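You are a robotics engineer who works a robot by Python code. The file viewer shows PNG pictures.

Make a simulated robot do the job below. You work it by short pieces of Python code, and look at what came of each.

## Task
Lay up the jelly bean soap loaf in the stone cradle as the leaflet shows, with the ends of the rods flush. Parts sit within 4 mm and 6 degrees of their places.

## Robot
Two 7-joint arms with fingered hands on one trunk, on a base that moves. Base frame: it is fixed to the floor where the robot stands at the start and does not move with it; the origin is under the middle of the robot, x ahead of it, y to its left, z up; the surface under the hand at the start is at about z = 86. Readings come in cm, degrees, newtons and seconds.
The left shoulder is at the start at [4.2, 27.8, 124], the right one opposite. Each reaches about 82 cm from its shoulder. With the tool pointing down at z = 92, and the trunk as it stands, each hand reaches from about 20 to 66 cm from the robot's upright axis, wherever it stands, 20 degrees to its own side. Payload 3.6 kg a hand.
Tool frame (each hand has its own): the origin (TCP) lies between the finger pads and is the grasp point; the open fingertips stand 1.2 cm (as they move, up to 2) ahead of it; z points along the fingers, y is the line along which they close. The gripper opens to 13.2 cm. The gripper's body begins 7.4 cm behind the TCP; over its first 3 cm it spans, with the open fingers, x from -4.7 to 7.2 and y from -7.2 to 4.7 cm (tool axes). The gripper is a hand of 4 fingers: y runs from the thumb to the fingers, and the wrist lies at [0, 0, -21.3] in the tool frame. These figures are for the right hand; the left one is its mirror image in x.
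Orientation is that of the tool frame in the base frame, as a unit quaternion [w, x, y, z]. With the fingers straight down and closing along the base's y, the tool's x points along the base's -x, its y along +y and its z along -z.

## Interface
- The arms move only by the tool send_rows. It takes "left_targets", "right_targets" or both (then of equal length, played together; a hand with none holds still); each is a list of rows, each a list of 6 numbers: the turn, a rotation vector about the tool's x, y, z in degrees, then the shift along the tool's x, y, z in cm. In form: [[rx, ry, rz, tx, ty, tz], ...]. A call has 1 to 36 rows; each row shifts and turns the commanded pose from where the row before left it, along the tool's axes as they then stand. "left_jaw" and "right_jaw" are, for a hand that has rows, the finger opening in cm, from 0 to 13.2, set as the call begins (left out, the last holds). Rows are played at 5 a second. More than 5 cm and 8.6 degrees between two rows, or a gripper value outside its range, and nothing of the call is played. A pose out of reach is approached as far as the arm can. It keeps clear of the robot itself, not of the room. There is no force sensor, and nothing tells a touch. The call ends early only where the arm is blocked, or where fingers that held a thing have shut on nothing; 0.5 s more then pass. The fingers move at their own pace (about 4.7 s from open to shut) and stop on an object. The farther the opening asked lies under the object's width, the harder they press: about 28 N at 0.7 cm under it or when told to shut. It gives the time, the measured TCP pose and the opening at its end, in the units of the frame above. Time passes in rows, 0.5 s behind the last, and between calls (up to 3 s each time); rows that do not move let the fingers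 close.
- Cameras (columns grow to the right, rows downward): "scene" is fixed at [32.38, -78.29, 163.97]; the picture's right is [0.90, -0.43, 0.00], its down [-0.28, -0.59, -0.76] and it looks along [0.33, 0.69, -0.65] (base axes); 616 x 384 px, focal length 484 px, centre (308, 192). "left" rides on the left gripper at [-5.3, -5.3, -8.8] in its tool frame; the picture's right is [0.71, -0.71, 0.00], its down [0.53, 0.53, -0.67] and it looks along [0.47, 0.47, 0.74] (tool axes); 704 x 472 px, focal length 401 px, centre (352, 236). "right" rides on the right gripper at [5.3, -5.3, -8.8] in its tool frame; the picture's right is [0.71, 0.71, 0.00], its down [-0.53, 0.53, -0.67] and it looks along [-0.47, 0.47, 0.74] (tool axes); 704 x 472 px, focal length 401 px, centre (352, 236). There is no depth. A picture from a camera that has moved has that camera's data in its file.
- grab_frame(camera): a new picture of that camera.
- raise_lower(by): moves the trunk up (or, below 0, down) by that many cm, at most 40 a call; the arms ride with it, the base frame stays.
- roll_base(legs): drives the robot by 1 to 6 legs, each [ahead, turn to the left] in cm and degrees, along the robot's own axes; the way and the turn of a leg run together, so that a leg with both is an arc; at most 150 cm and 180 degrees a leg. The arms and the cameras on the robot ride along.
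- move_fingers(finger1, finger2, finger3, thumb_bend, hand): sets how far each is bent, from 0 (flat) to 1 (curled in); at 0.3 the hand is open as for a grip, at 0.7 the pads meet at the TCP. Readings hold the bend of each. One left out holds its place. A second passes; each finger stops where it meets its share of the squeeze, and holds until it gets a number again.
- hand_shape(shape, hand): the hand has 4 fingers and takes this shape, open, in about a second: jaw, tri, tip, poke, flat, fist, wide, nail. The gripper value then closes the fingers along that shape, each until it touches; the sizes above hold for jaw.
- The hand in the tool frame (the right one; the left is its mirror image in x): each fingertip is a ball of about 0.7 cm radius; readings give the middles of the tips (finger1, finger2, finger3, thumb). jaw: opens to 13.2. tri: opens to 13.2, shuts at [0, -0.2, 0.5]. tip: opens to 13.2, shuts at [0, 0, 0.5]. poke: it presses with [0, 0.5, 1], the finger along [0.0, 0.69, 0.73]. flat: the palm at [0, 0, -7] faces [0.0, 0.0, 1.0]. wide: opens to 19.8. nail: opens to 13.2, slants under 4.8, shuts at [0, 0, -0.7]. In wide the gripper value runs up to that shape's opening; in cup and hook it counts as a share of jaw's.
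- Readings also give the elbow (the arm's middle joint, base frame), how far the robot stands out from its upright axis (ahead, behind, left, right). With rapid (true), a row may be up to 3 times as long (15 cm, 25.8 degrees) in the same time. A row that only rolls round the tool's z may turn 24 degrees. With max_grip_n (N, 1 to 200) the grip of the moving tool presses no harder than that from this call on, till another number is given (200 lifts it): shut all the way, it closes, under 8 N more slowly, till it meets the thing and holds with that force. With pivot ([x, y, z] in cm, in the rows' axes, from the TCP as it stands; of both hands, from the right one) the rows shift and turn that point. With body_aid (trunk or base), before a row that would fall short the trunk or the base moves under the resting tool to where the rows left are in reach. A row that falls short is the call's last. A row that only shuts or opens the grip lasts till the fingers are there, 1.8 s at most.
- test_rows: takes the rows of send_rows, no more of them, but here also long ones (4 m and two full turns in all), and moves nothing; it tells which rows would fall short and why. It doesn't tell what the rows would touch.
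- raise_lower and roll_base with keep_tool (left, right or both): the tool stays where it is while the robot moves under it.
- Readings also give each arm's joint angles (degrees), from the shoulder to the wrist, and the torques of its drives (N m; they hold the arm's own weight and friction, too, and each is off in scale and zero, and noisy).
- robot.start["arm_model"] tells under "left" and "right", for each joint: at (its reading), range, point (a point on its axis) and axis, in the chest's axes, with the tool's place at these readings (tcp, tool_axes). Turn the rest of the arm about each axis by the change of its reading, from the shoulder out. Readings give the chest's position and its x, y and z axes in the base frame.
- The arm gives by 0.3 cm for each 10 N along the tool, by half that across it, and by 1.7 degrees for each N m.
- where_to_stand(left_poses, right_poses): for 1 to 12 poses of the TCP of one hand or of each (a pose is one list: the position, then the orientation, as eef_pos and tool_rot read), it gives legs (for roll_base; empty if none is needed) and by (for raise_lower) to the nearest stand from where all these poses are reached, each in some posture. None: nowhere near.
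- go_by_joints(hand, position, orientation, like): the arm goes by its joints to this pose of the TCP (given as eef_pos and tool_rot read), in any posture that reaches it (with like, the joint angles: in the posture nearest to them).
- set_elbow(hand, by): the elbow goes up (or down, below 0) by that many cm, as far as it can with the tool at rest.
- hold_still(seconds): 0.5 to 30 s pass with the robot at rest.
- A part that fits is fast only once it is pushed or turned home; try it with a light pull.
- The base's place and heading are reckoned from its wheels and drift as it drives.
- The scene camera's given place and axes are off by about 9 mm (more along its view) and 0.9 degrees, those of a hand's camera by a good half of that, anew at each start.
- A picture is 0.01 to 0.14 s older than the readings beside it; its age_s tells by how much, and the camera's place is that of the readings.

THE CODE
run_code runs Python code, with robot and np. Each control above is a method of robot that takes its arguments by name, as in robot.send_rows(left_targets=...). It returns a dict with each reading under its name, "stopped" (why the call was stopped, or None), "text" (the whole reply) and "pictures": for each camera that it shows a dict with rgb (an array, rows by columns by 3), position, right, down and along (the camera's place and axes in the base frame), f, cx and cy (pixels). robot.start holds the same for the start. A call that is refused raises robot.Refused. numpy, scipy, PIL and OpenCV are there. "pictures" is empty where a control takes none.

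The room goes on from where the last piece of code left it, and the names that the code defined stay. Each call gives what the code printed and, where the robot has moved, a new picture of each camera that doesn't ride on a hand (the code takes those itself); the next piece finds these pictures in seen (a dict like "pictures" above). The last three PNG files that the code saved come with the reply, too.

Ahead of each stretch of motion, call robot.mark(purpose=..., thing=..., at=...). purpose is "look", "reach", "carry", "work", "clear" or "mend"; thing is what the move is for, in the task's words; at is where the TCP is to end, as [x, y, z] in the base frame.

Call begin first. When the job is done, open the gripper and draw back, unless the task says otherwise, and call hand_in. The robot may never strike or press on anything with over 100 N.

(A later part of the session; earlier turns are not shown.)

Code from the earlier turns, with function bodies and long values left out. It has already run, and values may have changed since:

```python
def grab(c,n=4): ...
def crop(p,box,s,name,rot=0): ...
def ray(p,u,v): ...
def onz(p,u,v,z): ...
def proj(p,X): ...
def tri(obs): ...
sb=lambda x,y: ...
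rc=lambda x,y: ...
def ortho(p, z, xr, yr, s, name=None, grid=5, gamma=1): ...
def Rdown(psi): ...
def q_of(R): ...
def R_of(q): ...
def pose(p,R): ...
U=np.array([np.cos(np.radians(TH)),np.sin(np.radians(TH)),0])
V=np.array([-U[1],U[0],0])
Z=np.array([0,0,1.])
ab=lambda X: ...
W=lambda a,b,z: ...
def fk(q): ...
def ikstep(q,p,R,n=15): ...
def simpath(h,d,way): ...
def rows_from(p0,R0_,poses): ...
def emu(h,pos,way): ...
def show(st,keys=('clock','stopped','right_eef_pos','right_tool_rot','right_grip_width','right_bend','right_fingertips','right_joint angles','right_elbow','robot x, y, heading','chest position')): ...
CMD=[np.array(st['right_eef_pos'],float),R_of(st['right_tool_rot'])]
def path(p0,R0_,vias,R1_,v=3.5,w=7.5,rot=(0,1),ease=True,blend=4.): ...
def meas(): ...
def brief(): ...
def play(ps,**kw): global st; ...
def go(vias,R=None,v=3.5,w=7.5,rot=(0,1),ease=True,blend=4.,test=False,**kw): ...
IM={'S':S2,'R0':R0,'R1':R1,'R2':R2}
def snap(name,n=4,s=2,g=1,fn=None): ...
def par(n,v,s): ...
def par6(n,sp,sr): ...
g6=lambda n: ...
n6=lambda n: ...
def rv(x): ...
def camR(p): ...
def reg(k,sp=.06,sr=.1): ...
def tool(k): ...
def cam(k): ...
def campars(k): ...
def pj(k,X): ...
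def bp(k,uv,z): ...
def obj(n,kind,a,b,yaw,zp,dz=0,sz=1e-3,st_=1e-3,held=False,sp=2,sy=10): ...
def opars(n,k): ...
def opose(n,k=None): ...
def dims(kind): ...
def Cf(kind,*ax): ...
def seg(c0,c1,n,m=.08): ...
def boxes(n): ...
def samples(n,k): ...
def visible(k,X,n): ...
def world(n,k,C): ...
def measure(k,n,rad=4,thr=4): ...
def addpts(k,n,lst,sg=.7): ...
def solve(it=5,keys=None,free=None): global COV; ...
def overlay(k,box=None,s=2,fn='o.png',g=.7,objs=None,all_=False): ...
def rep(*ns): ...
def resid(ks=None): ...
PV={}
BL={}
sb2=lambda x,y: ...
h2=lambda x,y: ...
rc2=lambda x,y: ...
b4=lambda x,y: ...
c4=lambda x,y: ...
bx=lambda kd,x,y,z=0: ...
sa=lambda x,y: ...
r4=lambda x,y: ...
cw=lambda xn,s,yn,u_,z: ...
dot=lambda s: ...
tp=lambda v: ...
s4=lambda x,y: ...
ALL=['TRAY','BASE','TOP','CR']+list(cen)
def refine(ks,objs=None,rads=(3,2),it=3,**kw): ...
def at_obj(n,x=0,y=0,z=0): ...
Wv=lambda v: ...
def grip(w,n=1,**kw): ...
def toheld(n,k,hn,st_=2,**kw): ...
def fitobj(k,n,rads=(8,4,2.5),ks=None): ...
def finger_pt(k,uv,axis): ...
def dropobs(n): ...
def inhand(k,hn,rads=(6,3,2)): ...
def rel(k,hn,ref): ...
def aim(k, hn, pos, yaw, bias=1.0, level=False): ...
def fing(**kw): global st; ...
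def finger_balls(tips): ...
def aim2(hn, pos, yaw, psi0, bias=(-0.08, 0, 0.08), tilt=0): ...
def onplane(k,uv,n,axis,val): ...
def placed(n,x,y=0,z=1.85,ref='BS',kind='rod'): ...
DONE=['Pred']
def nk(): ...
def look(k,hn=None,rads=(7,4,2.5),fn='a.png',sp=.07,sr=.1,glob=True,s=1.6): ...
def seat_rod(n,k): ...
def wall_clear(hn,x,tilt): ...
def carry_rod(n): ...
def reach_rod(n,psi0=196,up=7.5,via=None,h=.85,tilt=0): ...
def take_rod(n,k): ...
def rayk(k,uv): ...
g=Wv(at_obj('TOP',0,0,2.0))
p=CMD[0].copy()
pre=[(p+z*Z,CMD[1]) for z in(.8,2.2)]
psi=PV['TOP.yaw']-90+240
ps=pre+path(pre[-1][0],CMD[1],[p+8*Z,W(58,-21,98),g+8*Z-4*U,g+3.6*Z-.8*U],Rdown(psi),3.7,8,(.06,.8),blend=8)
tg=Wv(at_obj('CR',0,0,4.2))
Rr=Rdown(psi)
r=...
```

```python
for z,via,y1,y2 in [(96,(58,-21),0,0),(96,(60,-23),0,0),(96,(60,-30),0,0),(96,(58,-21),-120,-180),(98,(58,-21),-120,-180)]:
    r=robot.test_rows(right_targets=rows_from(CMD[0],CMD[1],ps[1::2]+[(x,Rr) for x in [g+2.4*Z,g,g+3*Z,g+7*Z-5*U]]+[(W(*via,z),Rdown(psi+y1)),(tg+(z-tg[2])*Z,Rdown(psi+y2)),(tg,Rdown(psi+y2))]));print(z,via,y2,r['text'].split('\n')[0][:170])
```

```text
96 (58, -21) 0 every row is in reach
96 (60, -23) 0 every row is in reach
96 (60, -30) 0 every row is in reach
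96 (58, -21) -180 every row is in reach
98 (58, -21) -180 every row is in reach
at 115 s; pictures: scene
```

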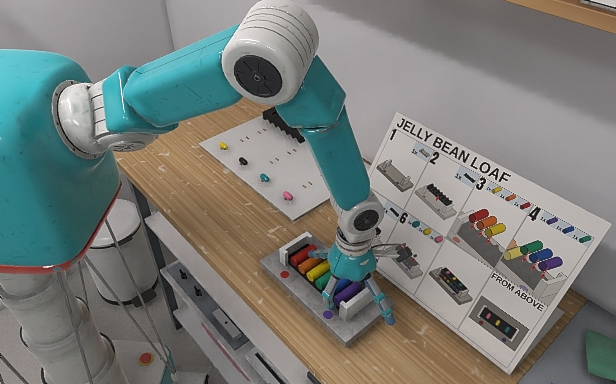

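```python
r=robot.test_rows(right_targets=rows_from(CMD[0],CMD[1],ps+[(g,Rr)]));print(r['text'])
if 'every row is in reach' in r:
    robot.mark(purpose='reach',thing='top slab',at=g.tolist())
    play(ps,right_jaw=10.0)
    k=nk();look(k);print(opose('TOP')[0].T@(tool(k)[1]-at_obj('TOP')));rep('TOP')
```

```text
every row is in reach
right fingertips at the last pose, as now bent (base frame): [[81.3, 37.5, 89.9], [80.4, 26.8, 88.2], [71.7, 19.9, 90.3], [72.8, 30.9, 88.3]]
t 121.4 stop None | ab [80.61  8.08 92.45] ypr [-118.41    0.14    0.22] | meas-cmd [-0.16  0.1   0.24] [ 0.02 -0.26  0.46] | w 9.98
   q [58.3, 55.0, -51.8, 55.2, -103.1, 85.8, -82.8] elbow [ 61.15 -13.83 116.36] tq [17.27, 8.78, 5.69, 1.02, 0.08, -0.09, -0.03] 
   tips [[5.66, 0.02, 0.49], [0.06, 5.61, 0.42], [-5.64, 0.0, 0.67], [0.03, -5.67, 0.49]] [0.4, 0.4, 0.4, 0.4]
mt [-0.04 -0.56 -0.13 -0.01 -0.16 -0.02] [0.02 0.02 0.08 0.03 0.04 0.04]
R46_ [-0.05  0.03 -0.02 -0.01 -0.01  0.02] [0.04 0.05 0.04 0.06 0.08 0.06]
{'R46/TRAY': (27, 0.06), 'R46/TOP': (12, 1.3)}
tool [80.57  8.05 92.34] ypr [-133.36    0.12    0.28] tool-cmd [-0.2   0.06  0.13]
[0.09 1.01 5.73]
TOP a 81.58(0.03) b 7.98(0.03) yaw 91.11(0.06)
at 121 s; pictures: scene, a.png
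```

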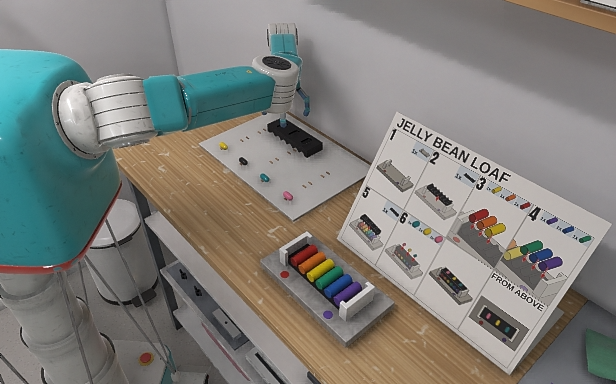

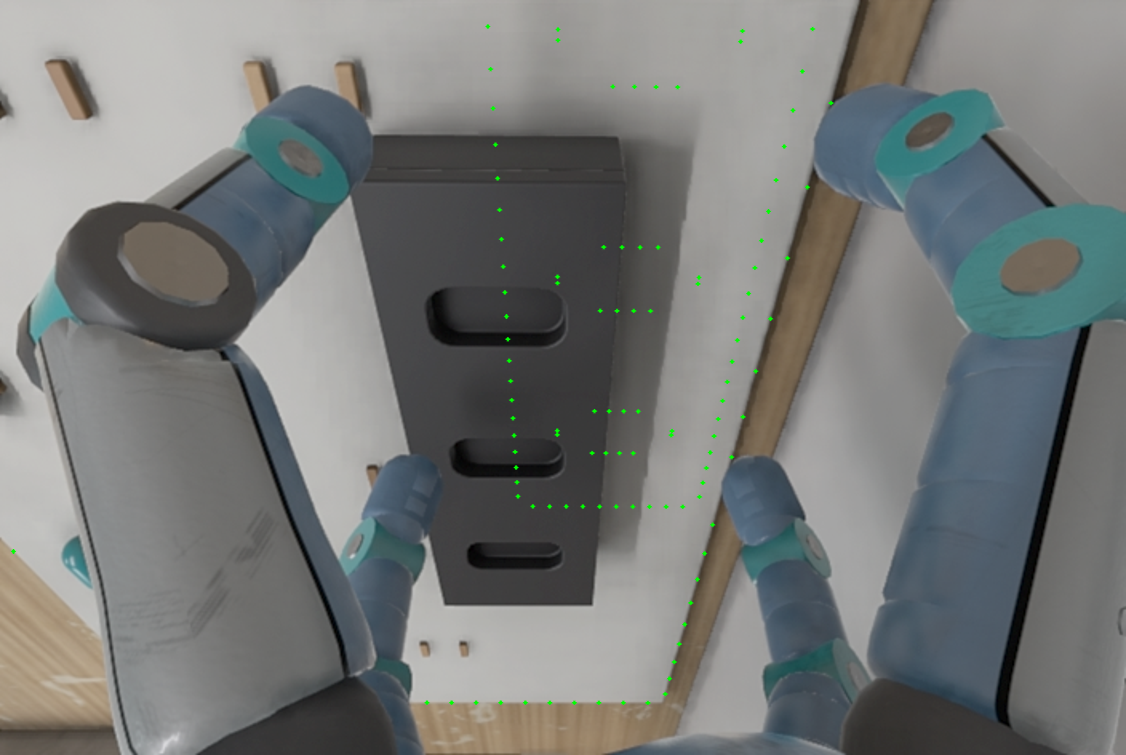

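```python
BL.pop((k,'TOP'),None);ALL.remove('TOP')
h16=lambda x,y:(x/1.6,y/1.6)
cs=bp(k,[h16(626,181),h16(593,605),h16(444,605),h16(497,317),h16(507,458),h16(514,556)],PV['ztray']+2.41);print(cs)
obj('TOP2','top',cs[4][0],cs[4][1],91.3,['ztray'],sz=.1,st_=1);ALL.append('TOP2');IM[k]['objs']=ALL+DONE
IM['Sy']=grab('scene',6);reg('Sy');IM['Sy']['objs']=ALL+DONE
fitobj(k,'TOP2',ks=[k,'Sy']);rep('TOP2');overlay(k,fn='a.png');overlay('Sy',(190,90,410,360),4.5,fn='b.png')
print('chocks',bp(k,[h16(345,65),h16(255,65),h16(372,470),h16(425,648),h16(464,648),h16(58,62),h16(80,117)],PV['ztray']+.2))
```

```text
[[81.32 10.33 89.02]
 [81.63 -6.45 89.02]
 [76.05 -6.57 89.02]
 [78.59  6.88 89.02]
 [78.67  1.85 89.02]
 [78.75 -3.21 89.02]]
TOP2 a 78.69(0.01) b 1.88(0.01) yaw 91.03(0.06) z 0.05(0.01) p 0.03(0.08) r 0.29(0.31)
chocks [[ 75.45  11.72  86.81]
 [ 73.57  11.67  86.81]
 [ 73.76  -1.45  86.81]
 [ 74.03 -14.82  86.81]
 [ 75.92 -14.78  86.81]
 [ 69.48  11.62  86.81]
 [ 69.4   10.48  86.81]]
at 121 s; pictures: a.png, b.png
```

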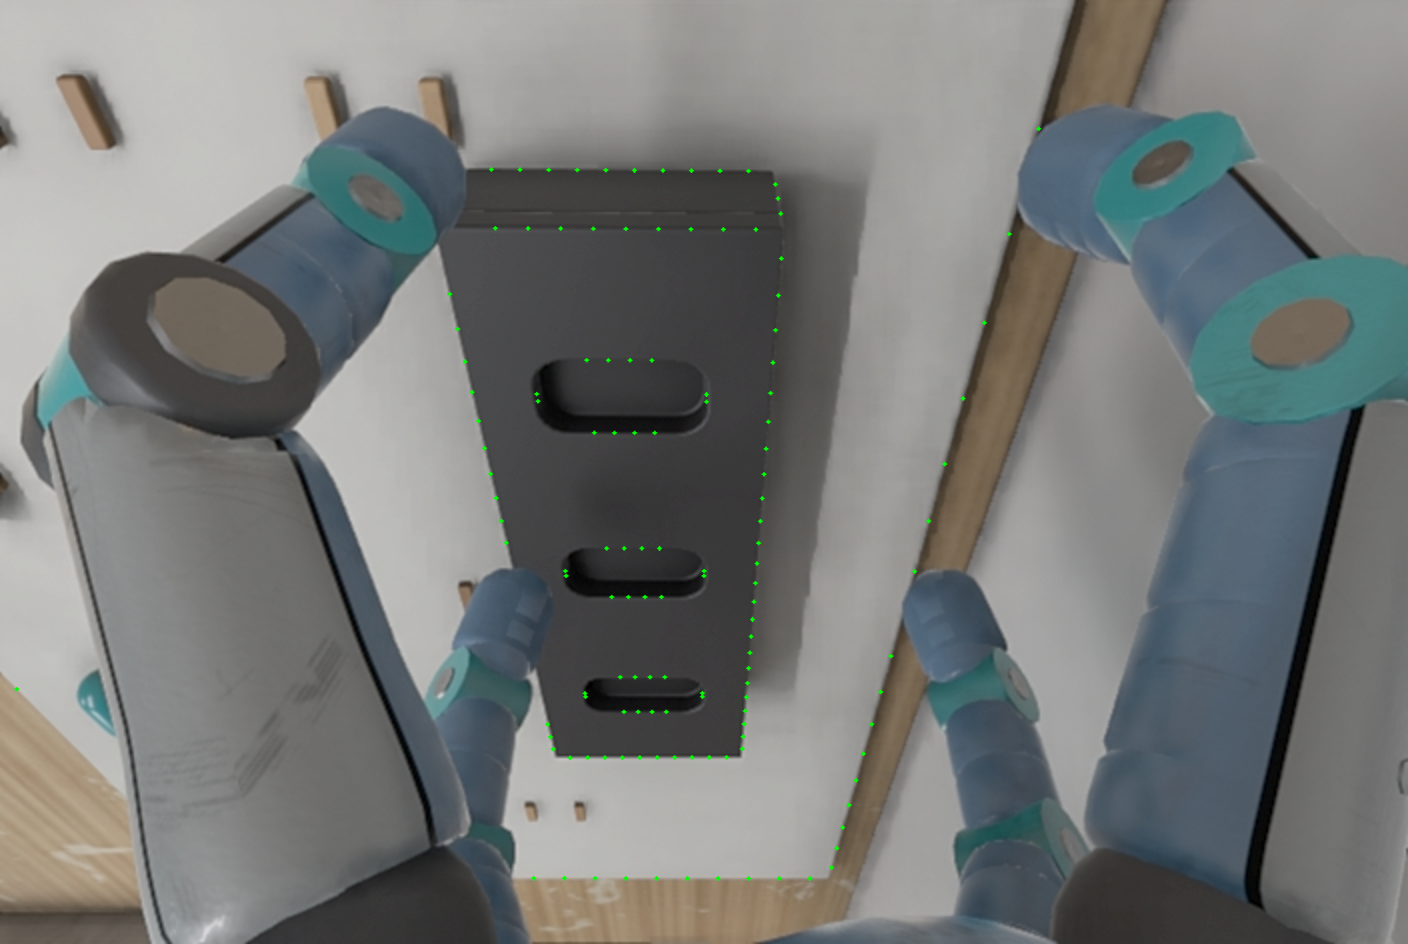

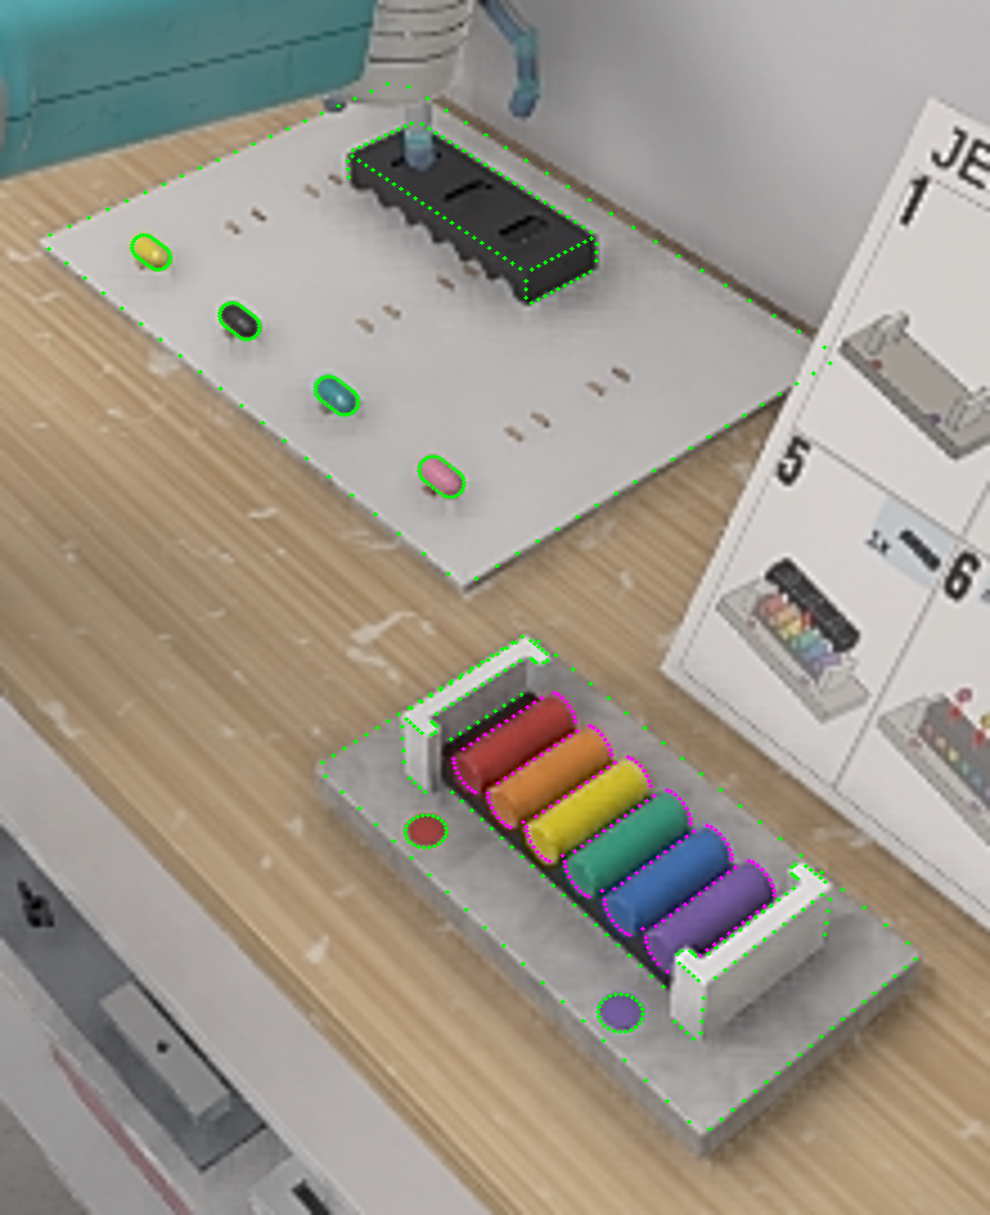

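```python
g=Wv(at_obj('TOP2',0,0,1.95)+[.13,-.04,-.08]);psi=PV['TOP2.yaw']-90+240-.3
robot.mark(purpose='reach',thing='top slab',at=g.tolist())
go([g+3.6*Z+V,g+2.4*Z],psi,v=2,blend=2)
k=nk();look(k,fn='b.png',s=1.3);d=opose('TOP2')[0].T@(tool(k)[1]-at_obj('TOP2'));print(d)
if len(BL[(k,'TOP2')]['f']())>40 and abs(d[1])<.25:
    go(g+Wv([d[1]*.7,-d[0]*.7,0]),v=.9)
    k=nk();look(k,fn='b.png',s=1.3);d=opose('TOP2')[0].T@(tool(k)[1]-at_obj('TOP2'));print(d)
    grip(6.8,2,max_grip_n=18)
    ALL.remove('TOP2');toheld('TOP2',k,'hT');rep('hT')
    k=nk();look(k,'hT',glob=False)
```

```text
t 122.8 stop None | ab [78.64  1.74 91.19] ypr [-118.92    0.02   -0.26] | meas-cmd [-0.19 -0.11  0.26] [0.14 0.21 0.36] | w 9.98
   q [48.2, 66.0, -49.4, 71.3, -99.8, 83.0, -78.7] elbow [ 60.72 -20.88 116.48] tq [14.52, 9.99, 7.07, 0.33, 0.11, 0.1, -0.1] 
   tips [[5.66, 0.02, 0.49], [0.06, 5.61, 0.42], [-5.64, 0.0, 0.67], [0.03, -5.67, 0.49]] [0.4, 0.4, 0.4, 0.4]
mt [-0.04 -0.56 -0.12 -0.01 -0.16 -0.03] [0.02 0.02 0.08 0.03 0.04 0.04]
R47_ [ 0.01  0.03  0.   -0.01 -0.03 -0.06] [0.03 0.04 0.03 0.06 0.08 0.06]
{'R47/TRAY': (17, 0.1), 'R47/TOP2': (82, 0.15)}
tool [78.66  1.8  91.12] ypr [-133.88    0.12   -0.15] tool-cmd [-0.17 -0.04  0.18]
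[-0.04  0.06  4.46]
t 124.1 stop None | ab [78.86  1.77 88.83] ypr [-118.92    0.02   -0.26] | meas-cmd [-0.02 -0.1   0.3 ] [0.14 0.21 0.36] | w 9.98
   q [47.2, 63.9, -50.3, 68.7, -100.9, 80.6, -79.7] elbow [ 60.58 -20.49 115.5 ] tq [14.88, 9.56, 6.36, 0.11, 0.07, -0.06, -0.12] 
   tips [[5.66, 0.02, 0.49], [0.06, 5.61, 0.42], [-5.64, 0.0, 0.67], [0.03, -5.67, 0.49]] [0.4, 0.4, 0.4, 0.4]
mt [-0.04 -0.56 -0.12 -0.02 -0.17 -0.02] [0.02 0.02 0.08 0.03 0.04 0.04]
R48_ [-0.07  0.   -0.01 -0.03 -0.05 -0.01] [0.03 0.03 0.02 0.07 0.06 0.05]
{'R48/TRAY': (8, 0.17), 'R48/bteal': (3, 0.38), 'R48/TOP2': (88, 0.24)}
tool [78.76  1.88 88.72] ypr [-133.86    0.17   -0.13] tool-cmd [-0.12  0.01  0.18]
[ 0.03 -0.03  2.07]
t 125.8 stop None | ab [78.87  1.74 88.78] ypr [-118.92    0.02   -0.26] | meas-cmd [-0.01 -0.13  0.25] [0.14 0.21 0.36] | w 7.74
   q [47.2, 63.9, -50.3, 68.8, -100.9, 80.6, -79.7] elbow [ 60.58 -20.49 115.5 ] tq [16.47, 10.41, 7.24, 1.0, 0.16, 0.1, -0.07] 
   tips [[4.16, 0.13, 0.52], [0.01, 4.47, 0.5], [-4.57, 0.04, 0.57], [-0.01, -4.66, 0.5]] [0.49, 0.48, 0.46, 0.46]
hT a 0.05(0.00) b -0.01(0.00) yaw -135.10(0.00) z -2.07(0.00) p 0.00(0.00) r 0.00(0.00)
mt [-0.04 -0.56 -0.12 -0.02 -0.17 -0.02] [0.02 0.02 0.08 0.03 0.04 0.04]
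R49_ [-0.06  0.05 -0.04 -0.06  0.02 -0.02] [0.02 0.04 0.02 0.08 0.09 0.07]
{'R49/TRAY': (6, 0.35), 'R49/bteal': (12, 0.12)}
inhand 72 0.46 hT a 0.05(0.01) b -0.12(0.01) yaw -134.33(0.06) z -1.96(0.01) p 0.03(0.10) r 0.24(0.34)
tool [78.77  1.89 88.64] ypr [-133.87    0.05   -0.14] tool-cmd [-0.1   0.02  0.11]
at 126 s; pictures: scene, b.png, a.png
```

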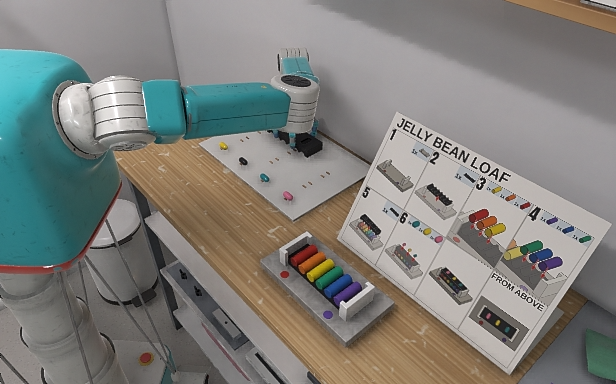

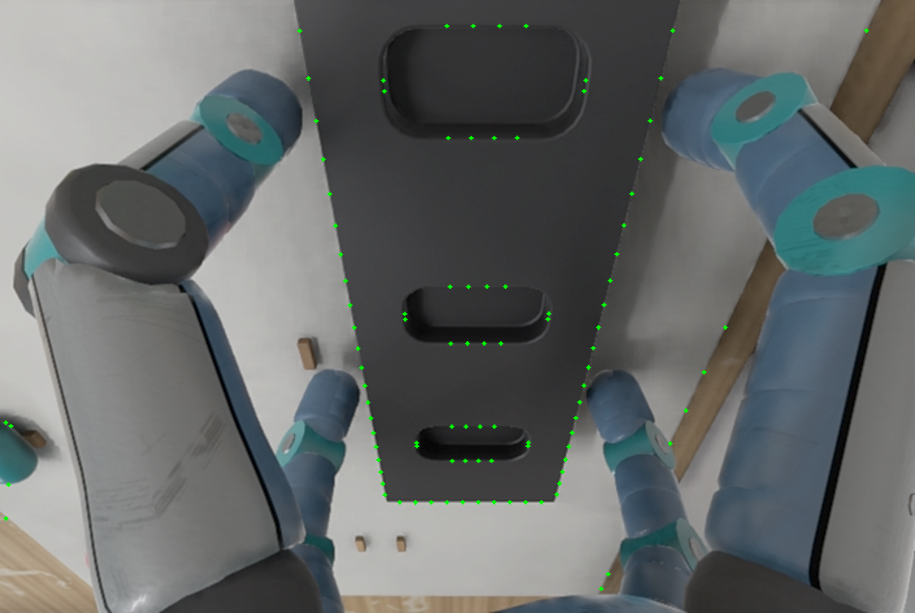

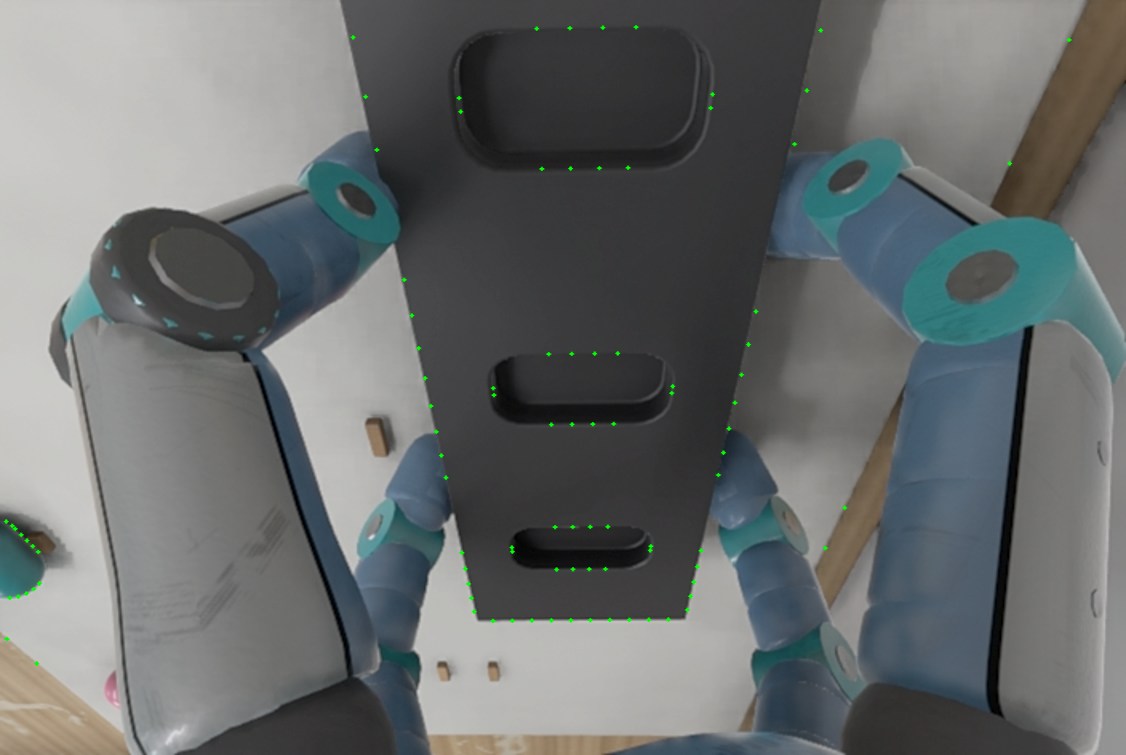

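```python
p1,R1_=aim2('hT',at_obj('CR',0,0,4.8),PV['CR.yaw']-.2,241,bias=(-.03,-.1,.08))
p=CMD[0].copy();pre=[(p+z*Z,CMD[1]) for z in(.4,1.2)]
ps=pre+path(pre[-1][0],CMD[1],[p+7.5*Z,W(59,-22,96.2),p1+1.4*Z,p1],R1_,3.2,7.5,(.1,.8))
r=robot.test_rows(right_targets=rows_from(CMD[0],CMD[1],ps+[(p1-2.7*Z,R1_)]));print(len(ps),r['text'])
if 'every row is in reach' in r:
    robot.mark(purpose='carry',thing='top slab',at=(p1-2.6*Z).tolist())
    play(ps)
    k=nk();look(k,'hT',s=2);print(rel(k,'hT','CR'),rel(k,'BS','CR'))
    IM['Sz']=grab('scene');reg('Sz');IM['Sz']['tool']=k;IM['Sz']['objs']=['CR','hT'];overlay('Sz',(260,200,400,340),8,fn='b.png')
```

```text
24 every row is in reach
right fingertips at the last pose, as now bent (base frame): [[62.9, -21.9, 91.7], [64.6, -27.7, 91.7], [58.5, -29.5, 91.7], [56.7, -23.2, 91.7]]
t 131.8 stop None | ab [ 52.05 -40.36  94.85] ypr [-119.74   -0.1    -0.06] | meas-cmd [ 0.07 -0.03  0.13] [-0.06  0.1   0.35] | w 7.74
   q [32.5, 141.3, -110.5, 124.6, -55.5, 21.1, -133.2] elbow [ 40.13 -38.61 142.67] tq [-2.61, 9.35, 2.19, -1.82, 0.01, 0.04, -0.04] 
   tips [[4.16, 0.13, 0.52], [0.01, 4.47, 0.5], [-4.57, 0.04, 0.57], [-0.01, -4.66, 0.5]] [0.49, 0.48, 0.46, 0.46]
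mt [-0.04 -0.56 -0.12 -0.02 -0.17 -0.02] [0.02 0.02 0.08 0.03 0.04 0.04]
R50_ [ 0.01 -0.04 -0.07 -0.02 -0.   -0.02] [0.03 0.04 0.02 0.09 0.1  0.07]
{'R50/CR': (30, 0.25)}
inhand 78 0.33 hT a 0.07(0.01) b -0.13(0.01) yaw -134.05(0.05) z -1.96(0.01) p 0.17(0.07) r 0.20(0.34)
tool [ 52.07 -40.46  94.75] ypr [-134.81   -0.24    0.07] tool-cmd [ 0.09 -0.13  0.03]
(array([-0.05, -0.09,  4.74]), array([0.37, 0.38, 0.33])) (array([-0.01, -0.01,  0.  ]), array([-0.43,  0.  ,  0.  ]))
at 132 s; pictures: scene, a.png, b.png
```

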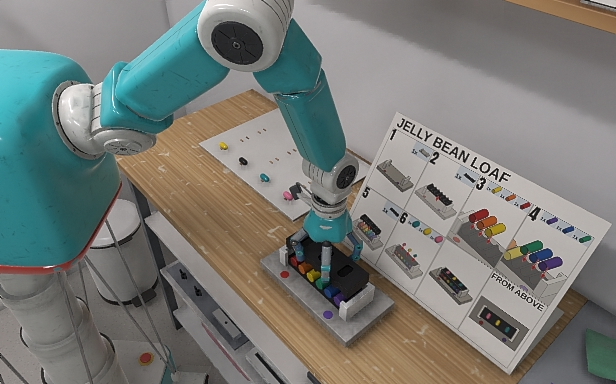

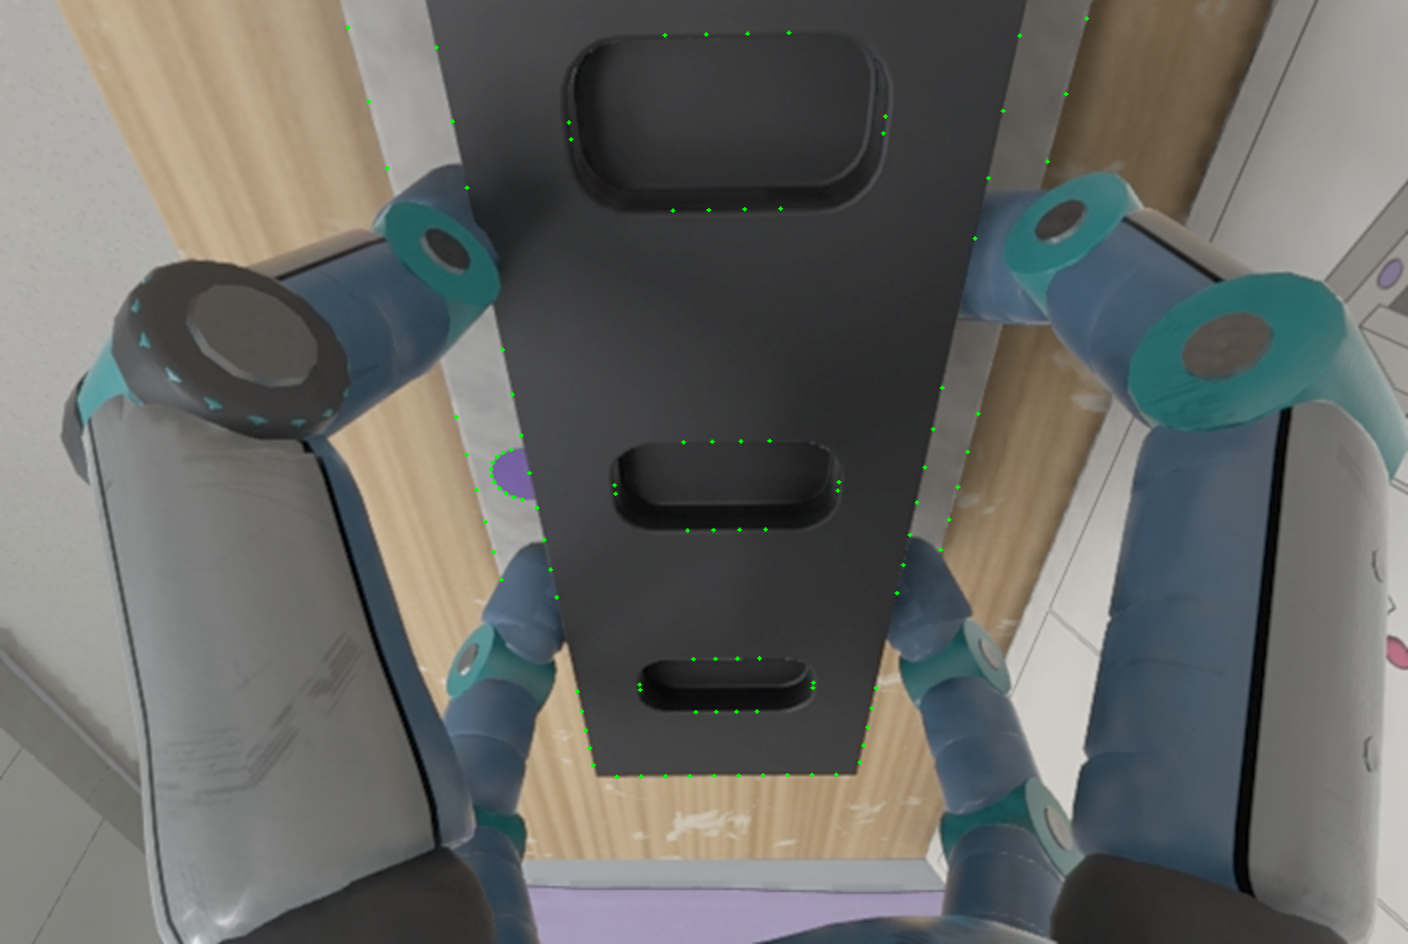

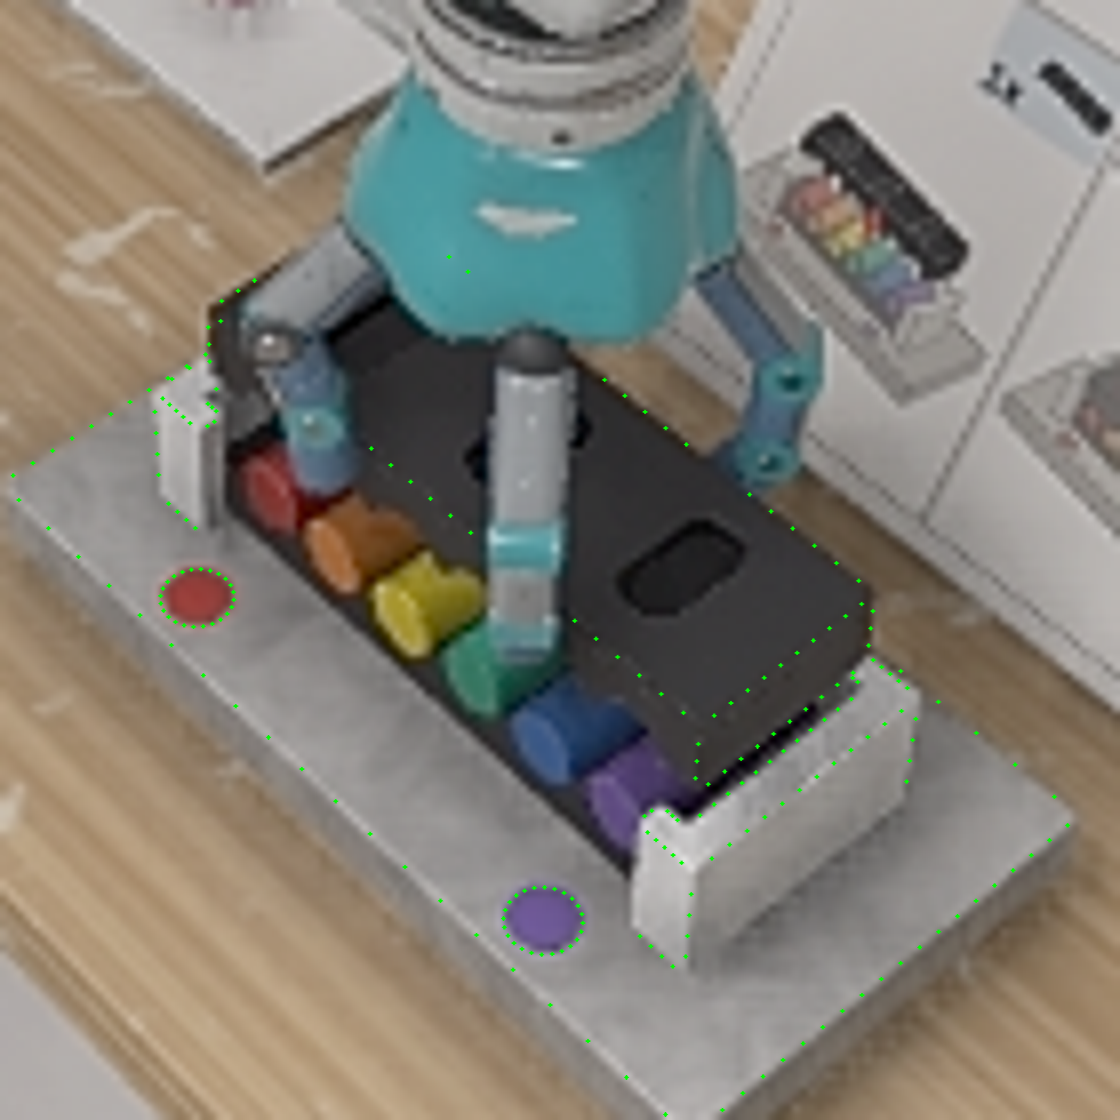

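```python
p1,R1_=aim(k,'hT',at_obj('CR',0,0,3.4),PV['CR.yaw']-.1)
play([(p1+z*Z,R1_) for z in(1.15,.9,.6,.3,0)])
k=nk();look(k,'hT');d,e=rel(k,'hT','CR');print(d,e)
if abs(d[2]-3.4)<.2 and np.abs(e[1:]).max()<1:
    p1,R1_=aim(k,'hT',at_obj('BS',0,0,2.15),PV['BS.yaw']+.1)
    go(p1,R1_,v=.45)
    k=nk();look(k,'hT');print(rel(k,'hT','CR'))
IM['Sz']=grab('scene');reg('Sz');IM['Sz']['tool']=k;IM['Sz']['objs']=['CR','hT'];overlay('Sz',(260,200,400,340),8,fn='b.png')
```

```text
t 133.3 stop None | ab [ 51.96 -40.35  93.63] ypr [-120.25   -0.1    -0.06] | meas-cmd [ 0.07 -0.07  0.25] [-0.06  0.1   0.31] | w 7.74
   q [31.4, 138.6, -111.1, 124.3, -56.2, 18.3, -131.4] elbow [ 41.42 -38.57 141.7 ] tq [-1.89, 10.43, 2.59, -1.47, 0.05, 0.08, -0.14] 
   tips [[4.16, 0.13, 0.52], [0.01, 4.47, 0.5], [-4.57, 0.04, 0.57], [0.05, -4.77, 0.49]] [0.49, 0.48, 0.46, 0.45]
mt [-0.04 -0.56 -0.12 -0.02 -0.17 -0.02] [0.02 0.02 0.08 0.03 0.04 0.04]
R51_ [ 0.03  0.01 -0.12  0.01  0.02  0.01] [0.03 0.03 0.02 0.09 0.09 0.07]
{'R51/CR': (36, 0.22)}
inhand 78 0.35 hT a 0.07(0.01) b -0.13(0.01) yaw -134.04(0.05) z -1.97(0.01) p 0.22(0.07) r 0.26(0.34)
tool [ 52.02 -40.35  93.47] ypr [-135.31   -0.24    0.13] tool-cmd [ 0.13 -0.07  0.09]
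[ 0.06 -0.05  3.45] [-0.11  0.48  0.34]
t 134.6 stop None | ab [ 51.94 -40.51  92.2 ] ypr [-120.25   -0.1    -0.06] | meas-cmd [ 0.1  -0.16  0.12] [-0.06  0.1   0.53] | w 7.74
   q [30.8, 136.0, -112.1, 123.5, -56.8, 15.8, -130.6] elbow [ 42.42 -38.48 140.87] tq [-1.91, 10.18, 1.66, -1.09, 0.02, 0.1, -0.08] 
   tips [[4.16, 0.13, 0.52], [0.01, 4.47, 0.5], [-4.57, 0.04, 0.57], [0.05, -4.77, 0.49]] [0.49, 0.48, 0.46, 0.45]
mt [-0.04 -0.56 -0.12 -0.02 -0.17 -0.02] [0.02 0.02 0.08 0.03 0.04 0.04]
R52_ [-0.05  0.03  0.05  0.    0.04  0.05] [0.03 0.03 0.02 0.08 0.08 0.06]
{'R52/CR': (40, 0.2)}
inhand 78 0.37 hT a 0.07(0.01) b -0.13(0.01) yaw -134.06(0.05) z -1.97(0.01) p 0.18(0.07) r 0.19(0.34)
tool [ 51.97 -40.42  92.21] ypr [-135.32   -0.26    0.12] tool-cmd [ 0.12 -0.06  0.12]
(array([-0.  ,  0.01,  2.19]), array([-0.15,  0.44,  0.3 ]))
at 135 s; pictures: scene, a.png, b.png
```

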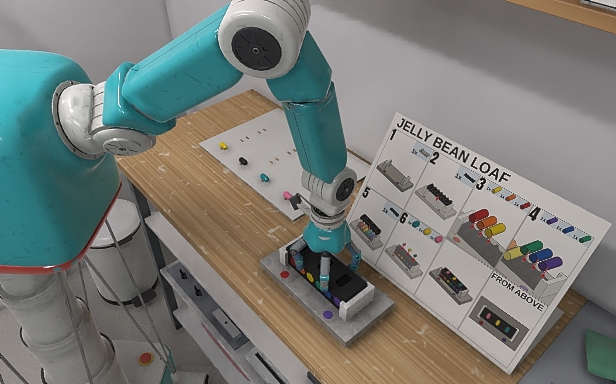

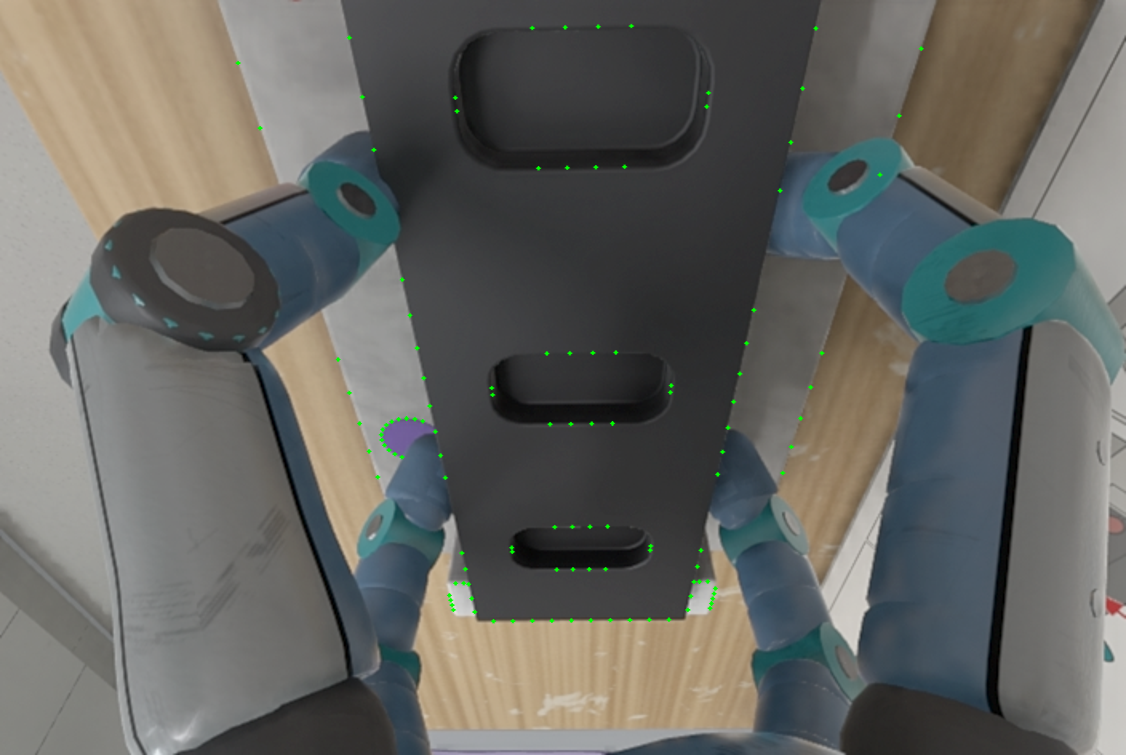

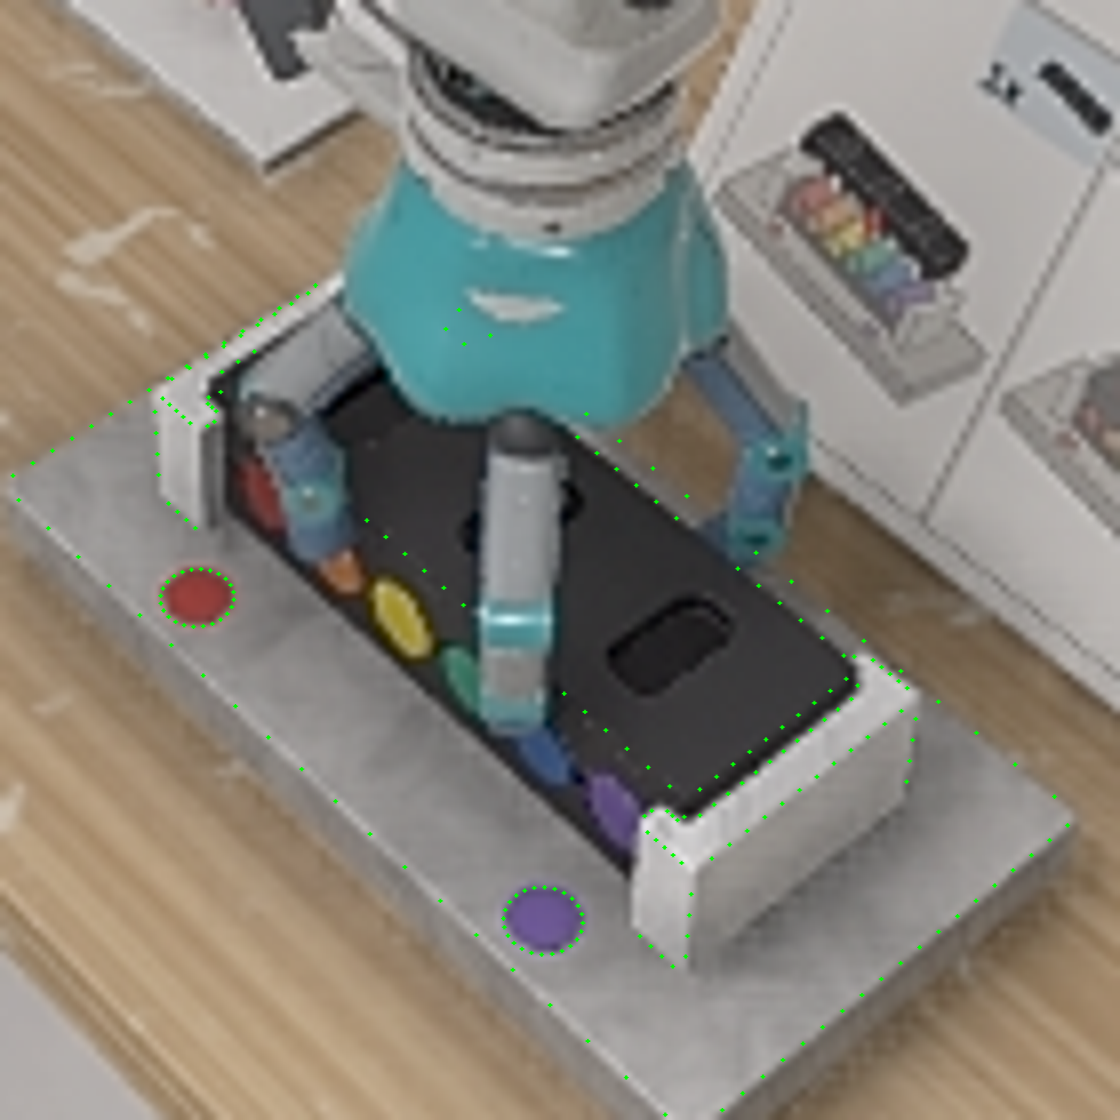

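```python
p=CMD[0].copy()
robot.mark(purpose='clear',thing='top slab',at=(p+4.5*Z).tolist())
play([(p-.08*Z,CMD[1])]*3+path(p-.08*Z,CMD[1],[p+4.5*Z],CMD[1],v=1.5),right_jaw=9.6)
q=at_obj('CR',0,0,2.2);obj('TS','top',q[0],q[1],PV['CR.yaw']-.2,['zcr'],dz=2.2,sz=.2,st_=.3,sp=.2,sy=1);DONE.append('TS')
k=nk();look(k,fn=None);fitobj(k,'TS');print(rel(k,'TS','CR'));overlay(k,fn='a.png',s=1.6)
robot.mark(purpose='reach',thing='pink jelly bean',at=Wv(at_obj('bpink',0,0,.7)).tolist())
st=robot.hand_shape(shape='tip',hand='right');brief()
q=dict(IM['R21']);q['rgb']=(255*(q['rgb']/255.)**.6).astype(np.uint8);crop(q,(205,265,305,350),9,'b.png')
q=dict(IM['R13']);q['rgb']=(255*(q['rgb']/255.)**.6).astype(np.uint8);crop(q,(535,90,625,165),10,'c.png')
rep('bpink','bteal','byellow','bblack')
```

```text
t 137.2 stop None | ab [ 51.88 -40.38  96.77] ypr [-120.25   -0.16    0.04] | meas-cmd [ 0.03 -0.03  0.19] [-0.16  0.04  0.53] | w 9.67
   q [32.9, 145.0, -109.0, 125.7, -54.3, 24.5, -134.1] elbow [ 38.68 -38.07 143.86] tq [-1.64, 8.57, 2.42, -1.94, 0.16, 0.18, -0.17] 
   tips [[5.44, -0.04, 0.47], [0.02, 5.38, 0.48], [-5.42, 0.0, 0.52], [-0.12, -5.52, 0.45]] [0.41, 0.41, 0.41, 0.41]
mt [-0.04 -0.56 -0.12 -0.03 -0.17 -0.02] [0.02 0.02 0.08 0.03 0.04 0.04]
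R53_ [ 0.01  0.01 -0.1  -0.02  0.02  0.05] [0.03 0.03 0.02 0.09 0.08 0.07]
{'R53/CR': (75, 0.23)}
tool [ 51.89 -40.39  96.58] ypr [-135.27   -0.26    0.16] tool-cmd [ 0.04 -0.03 -0.  ]
(array([-0.08, -0.02,  2.12]), array([-0.17, -0.07,  0.04]))
t 138.1 stop None | ab [ 51.89 -40.39  96.74] ypr [-120.25   -0.1    -0.06] | meas-cmd [ 0.04 -0.03  0.16] [-0.06  0.1   0.53] | w 13.11
   q [32.9, 145.0, -109.0, 125.6, -54.3, 24.5, -134.1] elbow [ 38.41 -37.88 143.89] tq [-2.3, 8.86, 2.48, -1.97, 0.05, 0.16, -0.06] 
   tips [[9.47, -0.04, -0.75], [0.03, 7.33, 0.56], [-9.56, -0.02, -0.83], [-0.02, -7.26, 0.5]] [0.08, 0.3, 0.06, 0.31]
bpink a 62.48(0.02) b -15.62(0.03) yaw 91.06(1.20)
bteal a 62.31(0.02) b -6.63(0.02) yaw 91.92(0.83)
byellow a 61.95(0.03) b 11.38(0.03) yaw 91.87(0.75)
bblack a 62.10(0.02) b 2.39(0.02) yaw 91.33(0.48)
at 138 s; pictures: scene, a.png, b.png, c.png
```

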